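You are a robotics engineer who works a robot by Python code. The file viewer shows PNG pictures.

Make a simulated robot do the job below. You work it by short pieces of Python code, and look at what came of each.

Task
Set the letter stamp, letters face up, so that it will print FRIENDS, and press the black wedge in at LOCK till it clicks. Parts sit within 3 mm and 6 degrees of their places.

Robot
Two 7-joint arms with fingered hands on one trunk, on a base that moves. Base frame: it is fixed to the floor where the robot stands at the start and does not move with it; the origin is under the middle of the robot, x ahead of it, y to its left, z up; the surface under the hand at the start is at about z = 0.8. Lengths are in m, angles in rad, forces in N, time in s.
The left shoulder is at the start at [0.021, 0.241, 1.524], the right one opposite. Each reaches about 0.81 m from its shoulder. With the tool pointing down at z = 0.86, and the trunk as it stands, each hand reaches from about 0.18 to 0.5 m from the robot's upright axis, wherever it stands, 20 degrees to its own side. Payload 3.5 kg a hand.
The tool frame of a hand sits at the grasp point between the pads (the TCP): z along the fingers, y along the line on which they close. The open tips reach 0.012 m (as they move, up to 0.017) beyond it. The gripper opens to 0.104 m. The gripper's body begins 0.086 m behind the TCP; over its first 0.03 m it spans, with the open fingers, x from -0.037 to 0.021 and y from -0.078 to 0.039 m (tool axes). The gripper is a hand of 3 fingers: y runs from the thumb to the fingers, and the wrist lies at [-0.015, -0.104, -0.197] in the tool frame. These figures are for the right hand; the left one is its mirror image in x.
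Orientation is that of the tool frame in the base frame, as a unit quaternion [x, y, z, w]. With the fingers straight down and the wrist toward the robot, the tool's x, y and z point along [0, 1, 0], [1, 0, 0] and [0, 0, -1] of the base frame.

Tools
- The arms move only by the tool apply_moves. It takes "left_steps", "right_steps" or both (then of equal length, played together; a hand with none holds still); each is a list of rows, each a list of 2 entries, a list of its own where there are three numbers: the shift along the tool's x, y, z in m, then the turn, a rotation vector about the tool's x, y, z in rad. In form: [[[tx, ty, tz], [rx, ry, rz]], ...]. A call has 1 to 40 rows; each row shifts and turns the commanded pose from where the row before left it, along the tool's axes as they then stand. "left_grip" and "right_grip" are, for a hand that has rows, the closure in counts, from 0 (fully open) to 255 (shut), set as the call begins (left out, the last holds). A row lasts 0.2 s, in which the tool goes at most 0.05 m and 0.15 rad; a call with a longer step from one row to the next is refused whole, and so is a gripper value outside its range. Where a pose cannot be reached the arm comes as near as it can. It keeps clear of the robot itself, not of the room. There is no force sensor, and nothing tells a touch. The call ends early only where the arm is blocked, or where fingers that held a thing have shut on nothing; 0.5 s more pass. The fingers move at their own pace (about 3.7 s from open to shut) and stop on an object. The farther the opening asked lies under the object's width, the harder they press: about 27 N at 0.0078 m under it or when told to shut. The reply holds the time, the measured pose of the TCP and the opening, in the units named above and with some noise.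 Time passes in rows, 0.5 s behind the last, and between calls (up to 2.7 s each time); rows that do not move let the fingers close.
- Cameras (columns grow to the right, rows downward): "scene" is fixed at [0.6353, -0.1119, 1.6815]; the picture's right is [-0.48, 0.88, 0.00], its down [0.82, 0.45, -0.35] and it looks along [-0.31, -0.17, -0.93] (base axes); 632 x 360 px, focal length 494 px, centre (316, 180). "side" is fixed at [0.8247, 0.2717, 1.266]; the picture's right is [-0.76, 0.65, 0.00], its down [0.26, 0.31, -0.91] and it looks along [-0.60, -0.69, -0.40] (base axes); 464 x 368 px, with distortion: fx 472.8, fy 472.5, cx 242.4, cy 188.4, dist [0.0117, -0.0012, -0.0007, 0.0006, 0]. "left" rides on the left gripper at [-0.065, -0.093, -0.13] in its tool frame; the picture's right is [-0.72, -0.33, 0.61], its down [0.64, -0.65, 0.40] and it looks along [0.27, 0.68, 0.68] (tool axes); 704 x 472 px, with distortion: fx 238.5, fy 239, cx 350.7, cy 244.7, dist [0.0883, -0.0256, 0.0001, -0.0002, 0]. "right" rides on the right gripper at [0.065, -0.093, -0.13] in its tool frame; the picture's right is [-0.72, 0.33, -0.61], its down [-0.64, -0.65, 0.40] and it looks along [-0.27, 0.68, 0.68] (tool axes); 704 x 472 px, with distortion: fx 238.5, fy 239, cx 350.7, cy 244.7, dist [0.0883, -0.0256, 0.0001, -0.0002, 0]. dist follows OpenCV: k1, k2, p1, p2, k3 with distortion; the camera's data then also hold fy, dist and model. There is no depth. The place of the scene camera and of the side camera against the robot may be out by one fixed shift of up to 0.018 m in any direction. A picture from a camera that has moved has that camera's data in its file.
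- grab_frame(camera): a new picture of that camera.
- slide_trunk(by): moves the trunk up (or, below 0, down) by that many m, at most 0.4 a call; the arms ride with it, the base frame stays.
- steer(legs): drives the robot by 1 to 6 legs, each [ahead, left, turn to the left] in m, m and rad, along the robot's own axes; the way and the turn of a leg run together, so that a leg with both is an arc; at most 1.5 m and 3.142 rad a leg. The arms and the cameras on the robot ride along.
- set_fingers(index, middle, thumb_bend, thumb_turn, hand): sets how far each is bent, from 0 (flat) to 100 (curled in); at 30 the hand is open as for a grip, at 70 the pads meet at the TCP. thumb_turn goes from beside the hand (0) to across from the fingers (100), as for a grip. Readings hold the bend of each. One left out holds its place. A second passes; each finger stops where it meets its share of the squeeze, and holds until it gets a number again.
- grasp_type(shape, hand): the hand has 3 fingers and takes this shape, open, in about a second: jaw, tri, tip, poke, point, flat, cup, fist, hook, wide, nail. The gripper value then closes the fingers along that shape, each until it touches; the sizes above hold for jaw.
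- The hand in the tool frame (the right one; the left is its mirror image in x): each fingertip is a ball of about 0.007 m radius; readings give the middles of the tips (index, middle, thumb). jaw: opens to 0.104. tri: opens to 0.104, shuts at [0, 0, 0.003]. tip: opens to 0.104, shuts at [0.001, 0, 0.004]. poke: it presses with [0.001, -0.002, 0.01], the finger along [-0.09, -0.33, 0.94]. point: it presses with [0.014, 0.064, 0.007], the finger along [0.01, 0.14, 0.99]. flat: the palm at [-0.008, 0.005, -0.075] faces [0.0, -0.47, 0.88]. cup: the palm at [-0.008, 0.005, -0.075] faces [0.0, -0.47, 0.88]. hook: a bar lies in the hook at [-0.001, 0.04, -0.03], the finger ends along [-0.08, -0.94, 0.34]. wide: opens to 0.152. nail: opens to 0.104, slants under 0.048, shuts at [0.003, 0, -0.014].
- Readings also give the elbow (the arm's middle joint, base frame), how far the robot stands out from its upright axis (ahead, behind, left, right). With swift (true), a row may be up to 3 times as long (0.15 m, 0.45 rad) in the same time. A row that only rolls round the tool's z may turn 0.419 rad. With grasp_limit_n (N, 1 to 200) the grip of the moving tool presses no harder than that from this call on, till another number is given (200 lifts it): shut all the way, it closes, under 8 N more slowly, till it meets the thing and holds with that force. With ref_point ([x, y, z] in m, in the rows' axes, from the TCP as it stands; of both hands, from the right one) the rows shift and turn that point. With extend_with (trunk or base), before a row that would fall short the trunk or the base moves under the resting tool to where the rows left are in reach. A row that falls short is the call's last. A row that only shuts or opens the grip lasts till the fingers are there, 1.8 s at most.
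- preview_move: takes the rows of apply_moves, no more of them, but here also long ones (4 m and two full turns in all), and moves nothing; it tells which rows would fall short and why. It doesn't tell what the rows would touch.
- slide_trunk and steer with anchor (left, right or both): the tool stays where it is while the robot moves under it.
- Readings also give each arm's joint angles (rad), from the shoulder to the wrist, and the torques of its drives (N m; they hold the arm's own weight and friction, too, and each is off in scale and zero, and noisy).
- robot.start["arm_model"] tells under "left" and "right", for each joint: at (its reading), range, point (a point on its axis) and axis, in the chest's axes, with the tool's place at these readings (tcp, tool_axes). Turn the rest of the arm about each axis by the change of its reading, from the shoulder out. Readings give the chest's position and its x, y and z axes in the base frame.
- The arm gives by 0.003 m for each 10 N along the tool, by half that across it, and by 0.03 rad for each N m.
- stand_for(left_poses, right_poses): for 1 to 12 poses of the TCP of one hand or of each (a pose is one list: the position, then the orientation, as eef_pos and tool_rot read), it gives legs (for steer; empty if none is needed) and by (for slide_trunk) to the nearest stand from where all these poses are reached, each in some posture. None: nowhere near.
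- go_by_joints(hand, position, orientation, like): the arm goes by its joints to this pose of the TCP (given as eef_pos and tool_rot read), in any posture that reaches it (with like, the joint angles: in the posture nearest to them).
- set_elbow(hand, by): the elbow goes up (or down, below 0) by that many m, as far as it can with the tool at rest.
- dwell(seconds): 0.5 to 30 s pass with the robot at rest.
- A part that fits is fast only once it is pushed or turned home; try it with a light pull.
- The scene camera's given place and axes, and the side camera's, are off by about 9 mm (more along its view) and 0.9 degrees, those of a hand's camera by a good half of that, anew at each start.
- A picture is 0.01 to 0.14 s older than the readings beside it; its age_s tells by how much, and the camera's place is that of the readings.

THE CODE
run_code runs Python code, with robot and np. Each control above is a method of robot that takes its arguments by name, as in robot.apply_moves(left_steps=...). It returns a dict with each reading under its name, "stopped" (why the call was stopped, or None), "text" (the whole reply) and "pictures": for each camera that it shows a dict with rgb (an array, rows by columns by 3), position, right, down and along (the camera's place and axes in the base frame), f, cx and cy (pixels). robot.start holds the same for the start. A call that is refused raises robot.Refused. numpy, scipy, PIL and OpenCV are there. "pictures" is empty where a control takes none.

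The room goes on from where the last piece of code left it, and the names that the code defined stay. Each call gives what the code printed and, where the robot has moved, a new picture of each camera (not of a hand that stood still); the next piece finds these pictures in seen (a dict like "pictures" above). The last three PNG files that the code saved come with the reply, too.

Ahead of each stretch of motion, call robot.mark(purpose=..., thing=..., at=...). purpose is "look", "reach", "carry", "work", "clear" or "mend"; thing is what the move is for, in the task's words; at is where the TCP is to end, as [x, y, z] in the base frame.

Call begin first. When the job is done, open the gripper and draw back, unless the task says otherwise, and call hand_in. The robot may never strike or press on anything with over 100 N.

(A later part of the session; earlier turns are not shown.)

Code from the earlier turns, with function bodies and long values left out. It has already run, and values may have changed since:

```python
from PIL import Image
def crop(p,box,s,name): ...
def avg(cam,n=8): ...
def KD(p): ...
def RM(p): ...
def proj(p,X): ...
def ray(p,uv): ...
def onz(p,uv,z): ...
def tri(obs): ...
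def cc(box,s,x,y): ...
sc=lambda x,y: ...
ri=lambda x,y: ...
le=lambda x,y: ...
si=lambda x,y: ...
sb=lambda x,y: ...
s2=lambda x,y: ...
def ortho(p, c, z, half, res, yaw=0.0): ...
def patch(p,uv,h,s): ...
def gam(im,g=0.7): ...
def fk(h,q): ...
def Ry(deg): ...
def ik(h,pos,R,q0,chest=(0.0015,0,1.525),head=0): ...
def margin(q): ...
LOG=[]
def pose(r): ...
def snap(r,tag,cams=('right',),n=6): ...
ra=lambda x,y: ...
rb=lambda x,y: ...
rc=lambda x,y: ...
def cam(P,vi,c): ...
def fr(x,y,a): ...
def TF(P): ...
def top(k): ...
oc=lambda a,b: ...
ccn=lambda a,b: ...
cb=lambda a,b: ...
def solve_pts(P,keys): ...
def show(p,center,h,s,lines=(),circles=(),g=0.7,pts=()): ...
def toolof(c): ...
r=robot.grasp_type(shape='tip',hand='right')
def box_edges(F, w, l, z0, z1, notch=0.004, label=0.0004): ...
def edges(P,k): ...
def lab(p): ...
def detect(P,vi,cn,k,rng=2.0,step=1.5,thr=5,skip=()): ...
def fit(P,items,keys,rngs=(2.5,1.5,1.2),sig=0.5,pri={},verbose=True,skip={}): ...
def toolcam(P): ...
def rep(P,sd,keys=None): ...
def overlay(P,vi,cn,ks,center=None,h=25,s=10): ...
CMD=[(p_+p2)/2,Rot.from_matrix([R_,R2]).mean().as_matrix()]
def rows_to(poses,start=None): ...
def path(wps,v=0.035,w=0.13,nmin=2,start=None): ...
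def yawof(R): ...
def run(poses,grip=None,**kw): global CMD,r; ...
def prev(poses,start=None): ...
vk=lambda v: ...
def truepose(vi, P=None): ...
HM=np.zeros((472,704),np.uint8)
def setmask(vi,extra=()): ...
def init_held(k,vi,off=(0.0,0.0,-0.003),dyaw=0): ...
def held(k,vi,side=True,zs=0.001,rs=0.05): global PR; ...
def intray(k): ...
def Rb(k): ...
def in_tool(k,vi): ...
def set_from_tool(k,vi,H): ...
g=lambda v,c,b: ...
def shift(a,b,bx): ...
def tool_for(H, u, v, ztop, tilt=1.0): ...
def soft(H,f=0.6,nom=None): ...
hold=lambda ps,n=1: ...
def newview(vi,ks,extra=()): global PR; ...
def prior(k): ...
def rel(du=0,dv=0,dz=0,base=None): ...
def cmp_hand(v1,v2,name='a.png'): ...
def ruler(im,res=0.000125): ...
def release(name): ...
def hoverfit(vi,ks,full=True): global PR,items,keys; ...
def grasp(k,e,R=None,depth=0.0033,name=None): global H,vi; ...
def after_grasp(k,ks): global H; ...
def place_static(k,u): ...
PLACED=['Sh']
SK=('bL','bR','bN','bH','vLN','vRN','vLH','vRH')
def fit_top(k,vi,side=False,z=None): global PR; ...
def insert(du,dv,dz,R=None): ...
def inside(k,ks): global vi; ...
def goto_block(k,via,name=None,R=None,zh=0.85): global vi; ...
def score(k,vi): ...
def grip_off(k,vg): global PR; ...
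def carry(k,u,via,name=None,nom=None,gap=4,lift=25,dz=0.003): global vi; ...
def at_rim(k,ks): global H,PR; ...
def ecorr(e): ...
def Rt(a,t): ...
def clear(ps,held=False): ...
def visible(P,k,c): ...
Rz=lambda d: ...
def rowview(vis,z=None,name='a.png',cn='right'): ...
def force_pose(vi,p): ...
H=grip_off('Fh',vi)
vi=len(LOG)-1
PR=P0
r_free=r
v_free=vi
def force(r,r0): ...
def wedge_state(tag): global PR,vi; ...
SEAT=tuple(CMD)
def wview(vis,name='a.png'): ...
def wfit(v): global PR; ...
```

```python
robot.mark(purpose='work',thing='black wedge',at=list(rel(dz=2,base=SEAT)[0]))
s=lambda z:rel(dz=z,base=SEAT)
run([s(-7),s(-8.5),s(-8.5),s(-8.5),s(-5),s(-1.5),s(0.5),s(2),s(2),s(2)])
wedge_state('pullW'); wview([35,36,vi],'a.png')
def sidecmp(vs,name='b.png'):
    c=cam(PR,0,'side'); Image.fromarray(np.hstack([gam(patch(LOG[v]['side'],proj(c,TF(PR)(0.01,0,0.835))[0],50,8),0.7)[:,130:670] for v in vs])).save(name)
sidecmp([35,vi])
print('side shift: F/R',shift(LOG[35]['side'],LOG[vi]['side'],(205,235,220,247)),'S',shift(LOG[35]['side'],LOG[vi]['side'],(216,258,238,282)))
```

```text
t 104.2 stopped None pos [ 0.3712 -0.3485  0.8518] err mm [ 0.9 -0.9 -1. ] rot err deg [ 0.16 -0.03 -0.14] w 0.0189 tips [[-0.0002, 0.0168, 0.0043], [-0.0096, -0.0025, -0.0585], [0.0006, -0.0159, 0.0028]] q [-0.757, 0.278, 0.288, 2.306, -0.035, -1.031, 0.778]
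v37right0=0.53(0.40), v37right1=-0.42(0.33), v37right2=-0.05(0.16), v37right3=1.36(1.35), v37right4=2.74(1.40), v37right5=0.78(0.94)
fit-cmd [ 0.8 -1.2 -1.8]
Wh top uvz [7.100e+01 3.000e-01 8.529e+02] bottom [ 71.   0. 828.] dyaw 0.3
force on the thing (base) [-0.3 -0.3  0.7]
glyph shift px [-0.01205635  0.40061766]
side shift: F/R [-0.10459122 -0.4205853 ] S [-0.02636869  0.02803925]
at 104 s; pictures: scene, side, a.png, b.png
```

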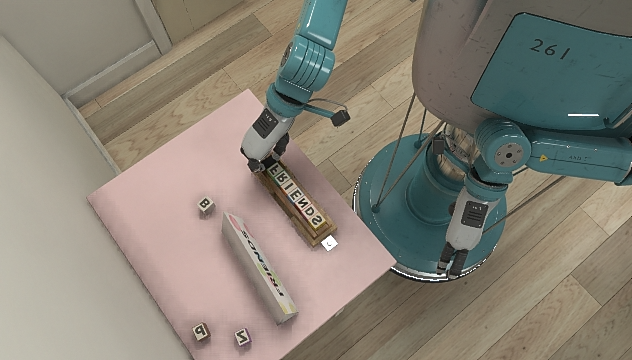

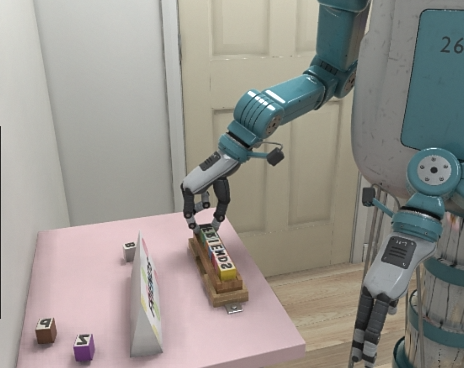

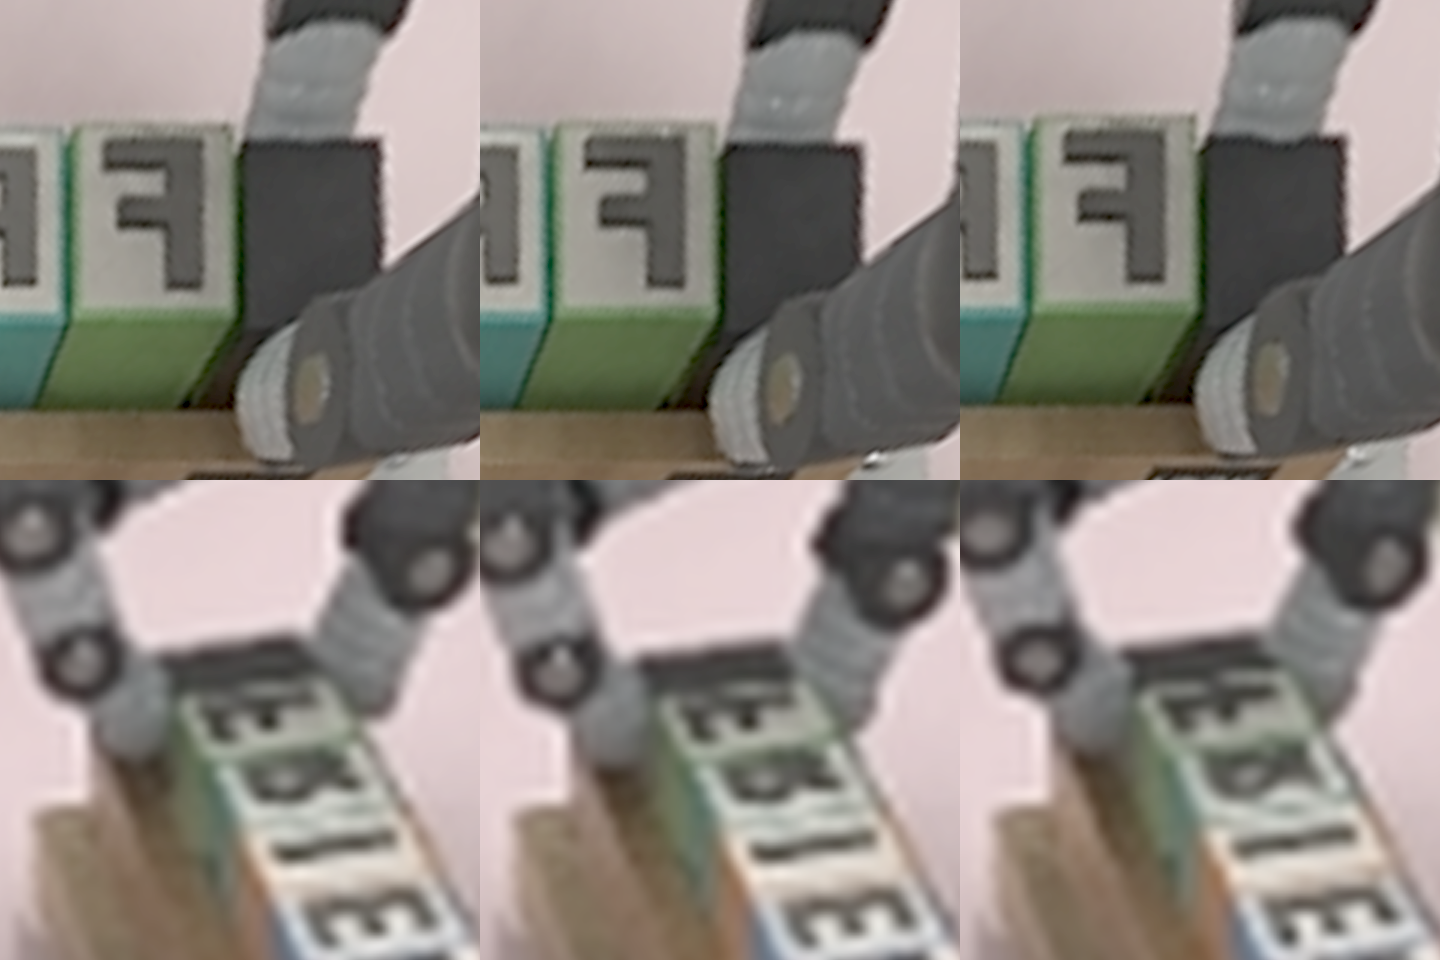

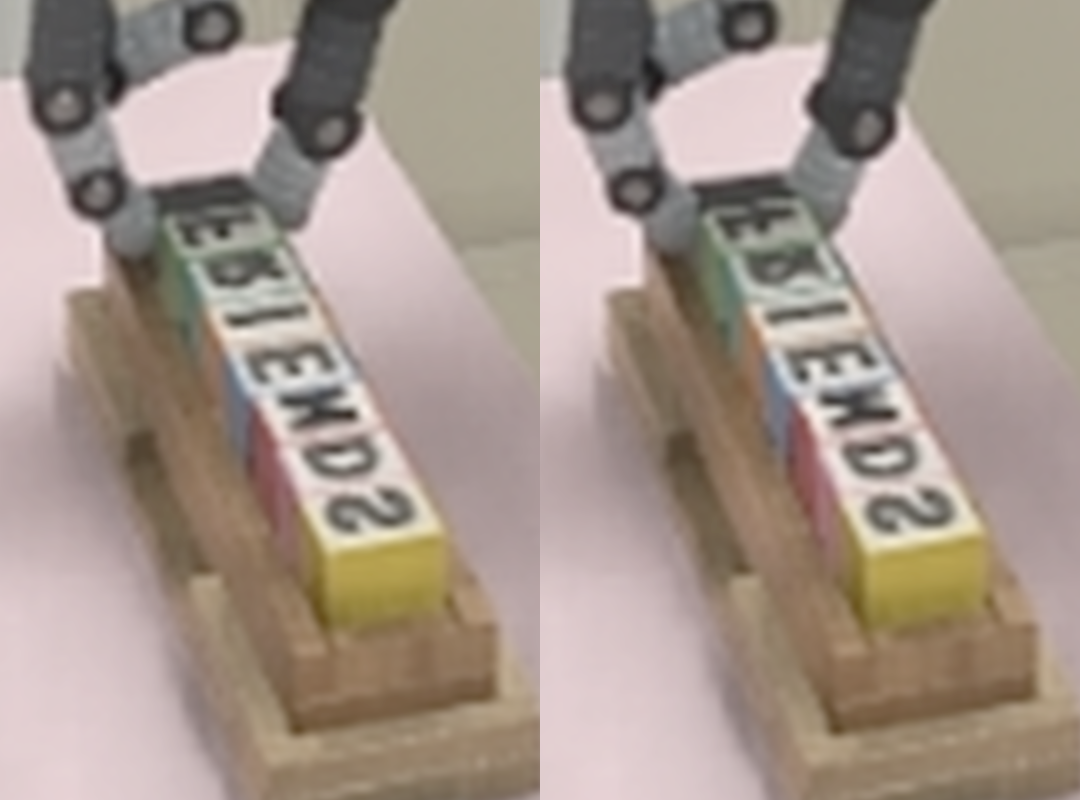

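```python
end=rel(30,-15,100,base=SEAT)
robot.mark(purpose='clear',thing='black wedge',at=list(end[0]))
run([s(0.2)])
run([tuple(CMD)],grip=140)
end=(SEAT[0]+np.array([0.03,-0.09,0.09]),SEAT[1])
ps=path([s(15),rel(3,0,35,base=SEAT),end],v=0.03); t=robot.preview_move(right_steps=rows_to(ps))['text']; print(t); clear(ps)
if t.startswith('every row'):
    robot.mark(purpose='clear',thing='black wedge',at=list(end[0]))
    run(ps,grip=0); snap(r,'end',('right','side','scene')); vi=len(LOG)-1
```

```text
t 104.8 stopped None pos [ 0.3709 -0.3486  0.8492] err mm [ 0.6 -1.  -1.8] rot err deg [ 0.16 -0.03 -0.14] w 0.0189 tips [[-0.0002, 0.0168, 0.0043], [-0.0096, -0.0025, -0.0585], [0.0006, -0.0159, 0.0028]] q [-0.756, 0.276, 0.288, 2.3, -0.038, -1.026, 0.778]
t 106.2 stopped None pos [ 0.371  -0.3485  0.8492] err mm [ 0.7 -0.9 -1.8] rot err deg [ 0.16 -0.03 -0.14] w 0.0457 tips [[0.0002, 0.0293, 0.004], [-0.0083, -0.0041, -0.0475], [-0.0001, -0.0308, 0.003]] q [-0.756, 0.276, 0.288, 2.3, -0.037, -1.028, 0.778]
every row is in reach
right fingertips at the last pose, as now bent (base frame): [[0.428, -0.451, 0.936], [0.393, -0.446, 0.988], [0.372, -0.427, 0.937]]
clear wall 0.191 card 0.072
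t 108.0 stopped None pos [ 0.3995 -0.4389  0.941 ] err mm [-0.8 -1.3  0.2] rot err deg [ 0.22 -0.13 -0.14] w 0.092 tips [[0.0003, 0.0578, 0.002], [-0.009, -0.0041, -0.047], [0.0004, -0.0605, 0.0016]] q [-0.864, 0.525, 0.712, 2.354, 0.459, -1.129, 0.698]
at 108 s; pictures: scene, right, side
```

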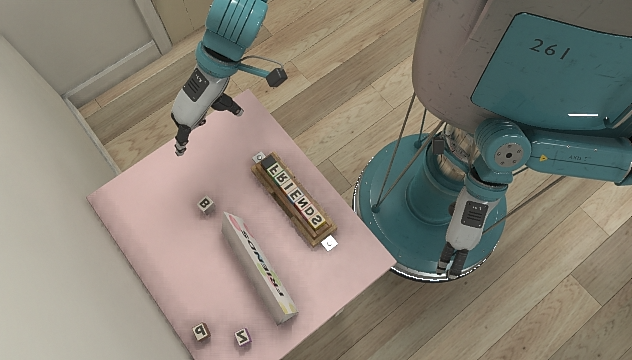

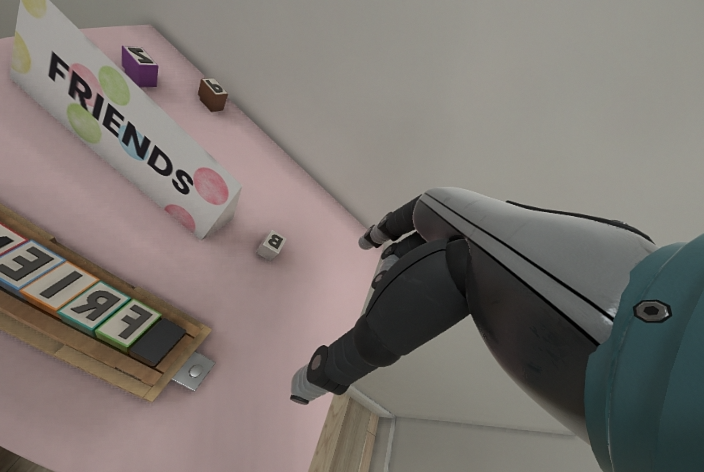

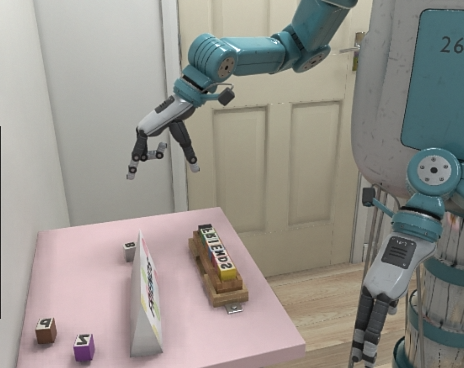

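```python
snap(r,'end2',('right','side','scene')); vi=len(LOG)-1
newview(vi,'TBZP',PLACED); F=TF(PR)
X=F(0.071,0,PR['zf']+PR['wh']); PR.update(Whx=X[0],Why=X[1],Whz=X[2],Wha=PR['ta'],Whrx=0.,Whry=0.)
Pw,sd=fit(PR,[(vi,c,'Wh') for c in('right','scene','side')],['Whx','Why','Whz','Wha'],rngs=(2,1.2),skip={'Wh':SK+('tL',)},verbose=False); P0=PR; PR=Pw; intray('Wh'); PR=P0; print('floor',PR['zf'])
a=gam(ortho(cam(PR,vi,'scene'),F(0,0,0),PR['zf']+PR['bh'],(0.1,0.024),0.000125,PR['ta']))
b=gam(ortho(cam(PR,vi,'right'),F(0,0,0),PR['zf']+PR['bh'],(0.1,0.024),0.000125,PR['ta']))
Image.fromarray(np.vstack([a,a[:,::-1],b])).save('a.png')
for n,bx in dict(B=(195,195,220,219),P=(188,319,213,345),Z=(230,324,254,350),card=(240,250,302,326)).items(): print(n,shift(LOG[0]['scene'],LOG[vi]['scene'],bx))
print('stamp',shift(LOG[32]['side'],LOG[vi]['side'],(205,236,238,282)))
```

```text
v39right0=0.64(0.32), v39right1=-0.66(0.37), v39right2=0.61(0.27), v39right3=0.14(1.02), v39right4=-0.45(1.15), v39right5=-0.18(0.74)
fit-cmd [-0.4 -1.4 -1.1]
Wh top uvz [7.130e+01 3.000e-01 8.523e+02] bottom [7.130e+01 3.000e-01 8.274e+02] dyaw -0.6
floor 0.8271518701443863
B [-0.07454363 -0.04725858]
P [-0.02173913  0.01138467]
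Z [ 0.01385064 -0.00353203]
card [-0.01497405 -0.02814561]
stamp [ 0.11963131 -0.10122631]
at 111 s; pictures: a.png
```

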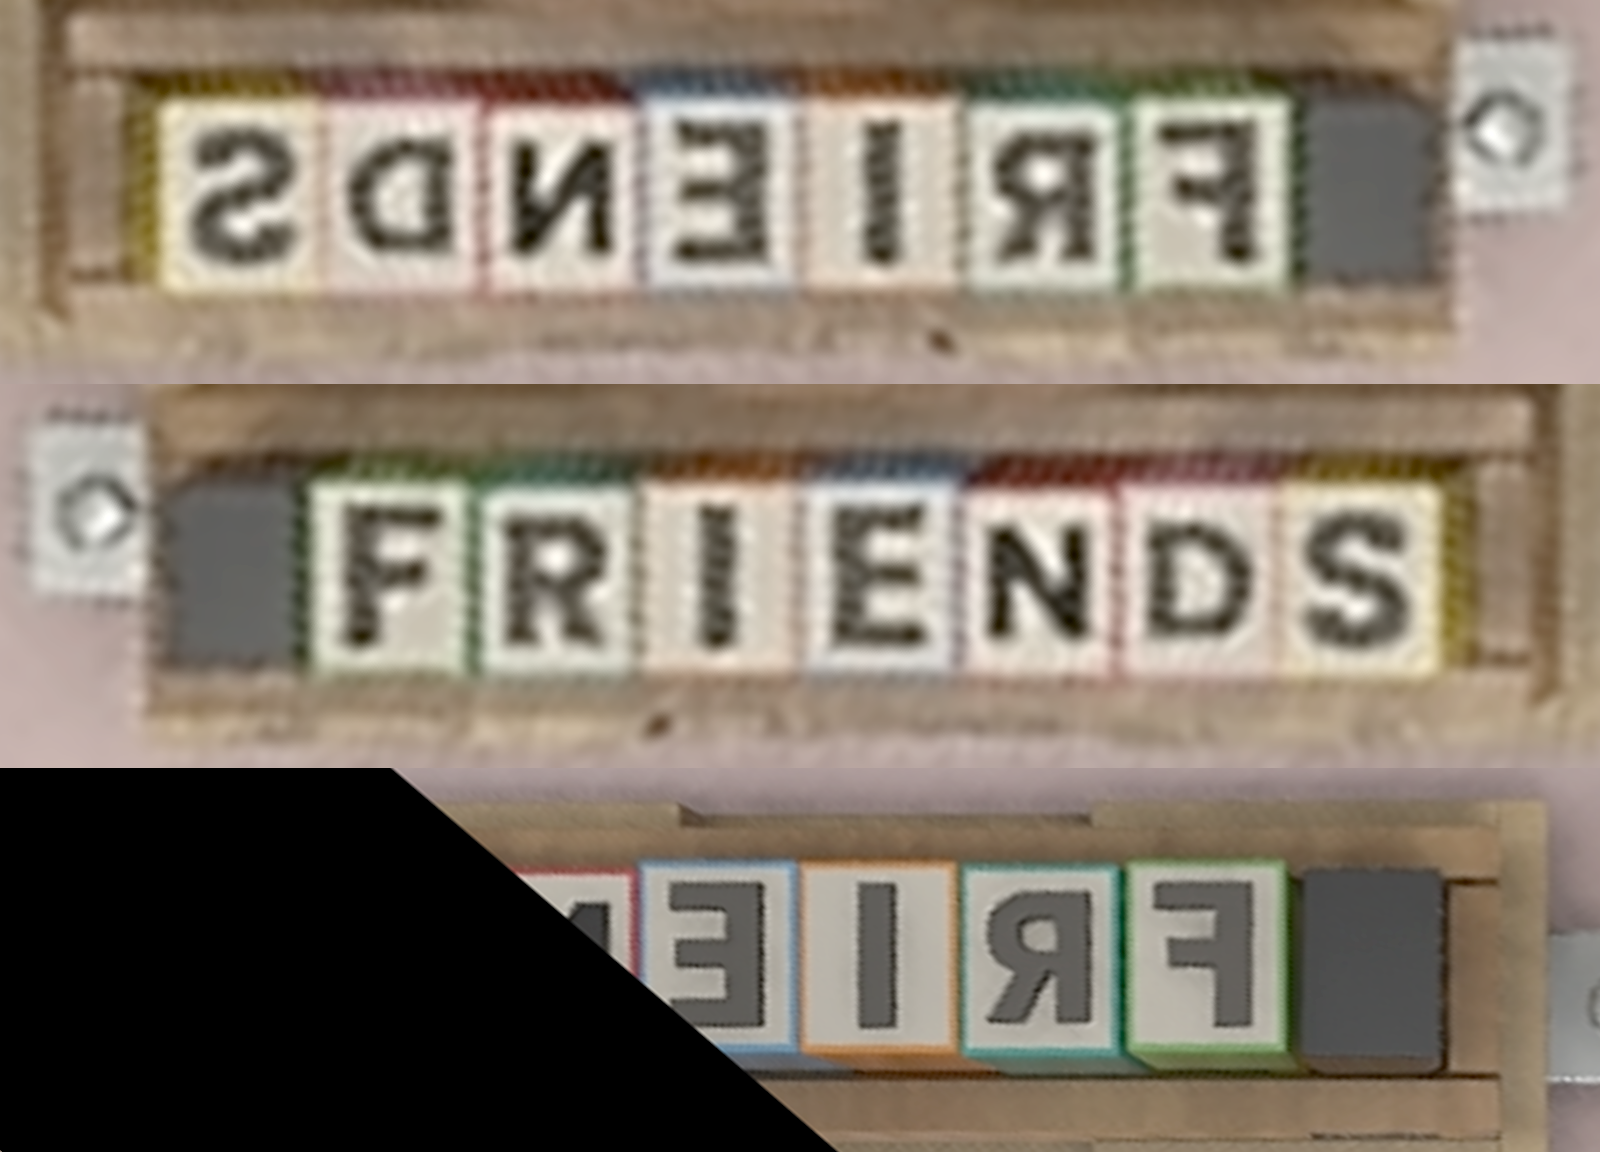

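Request:
hand_in()

```text
Handed in.
```

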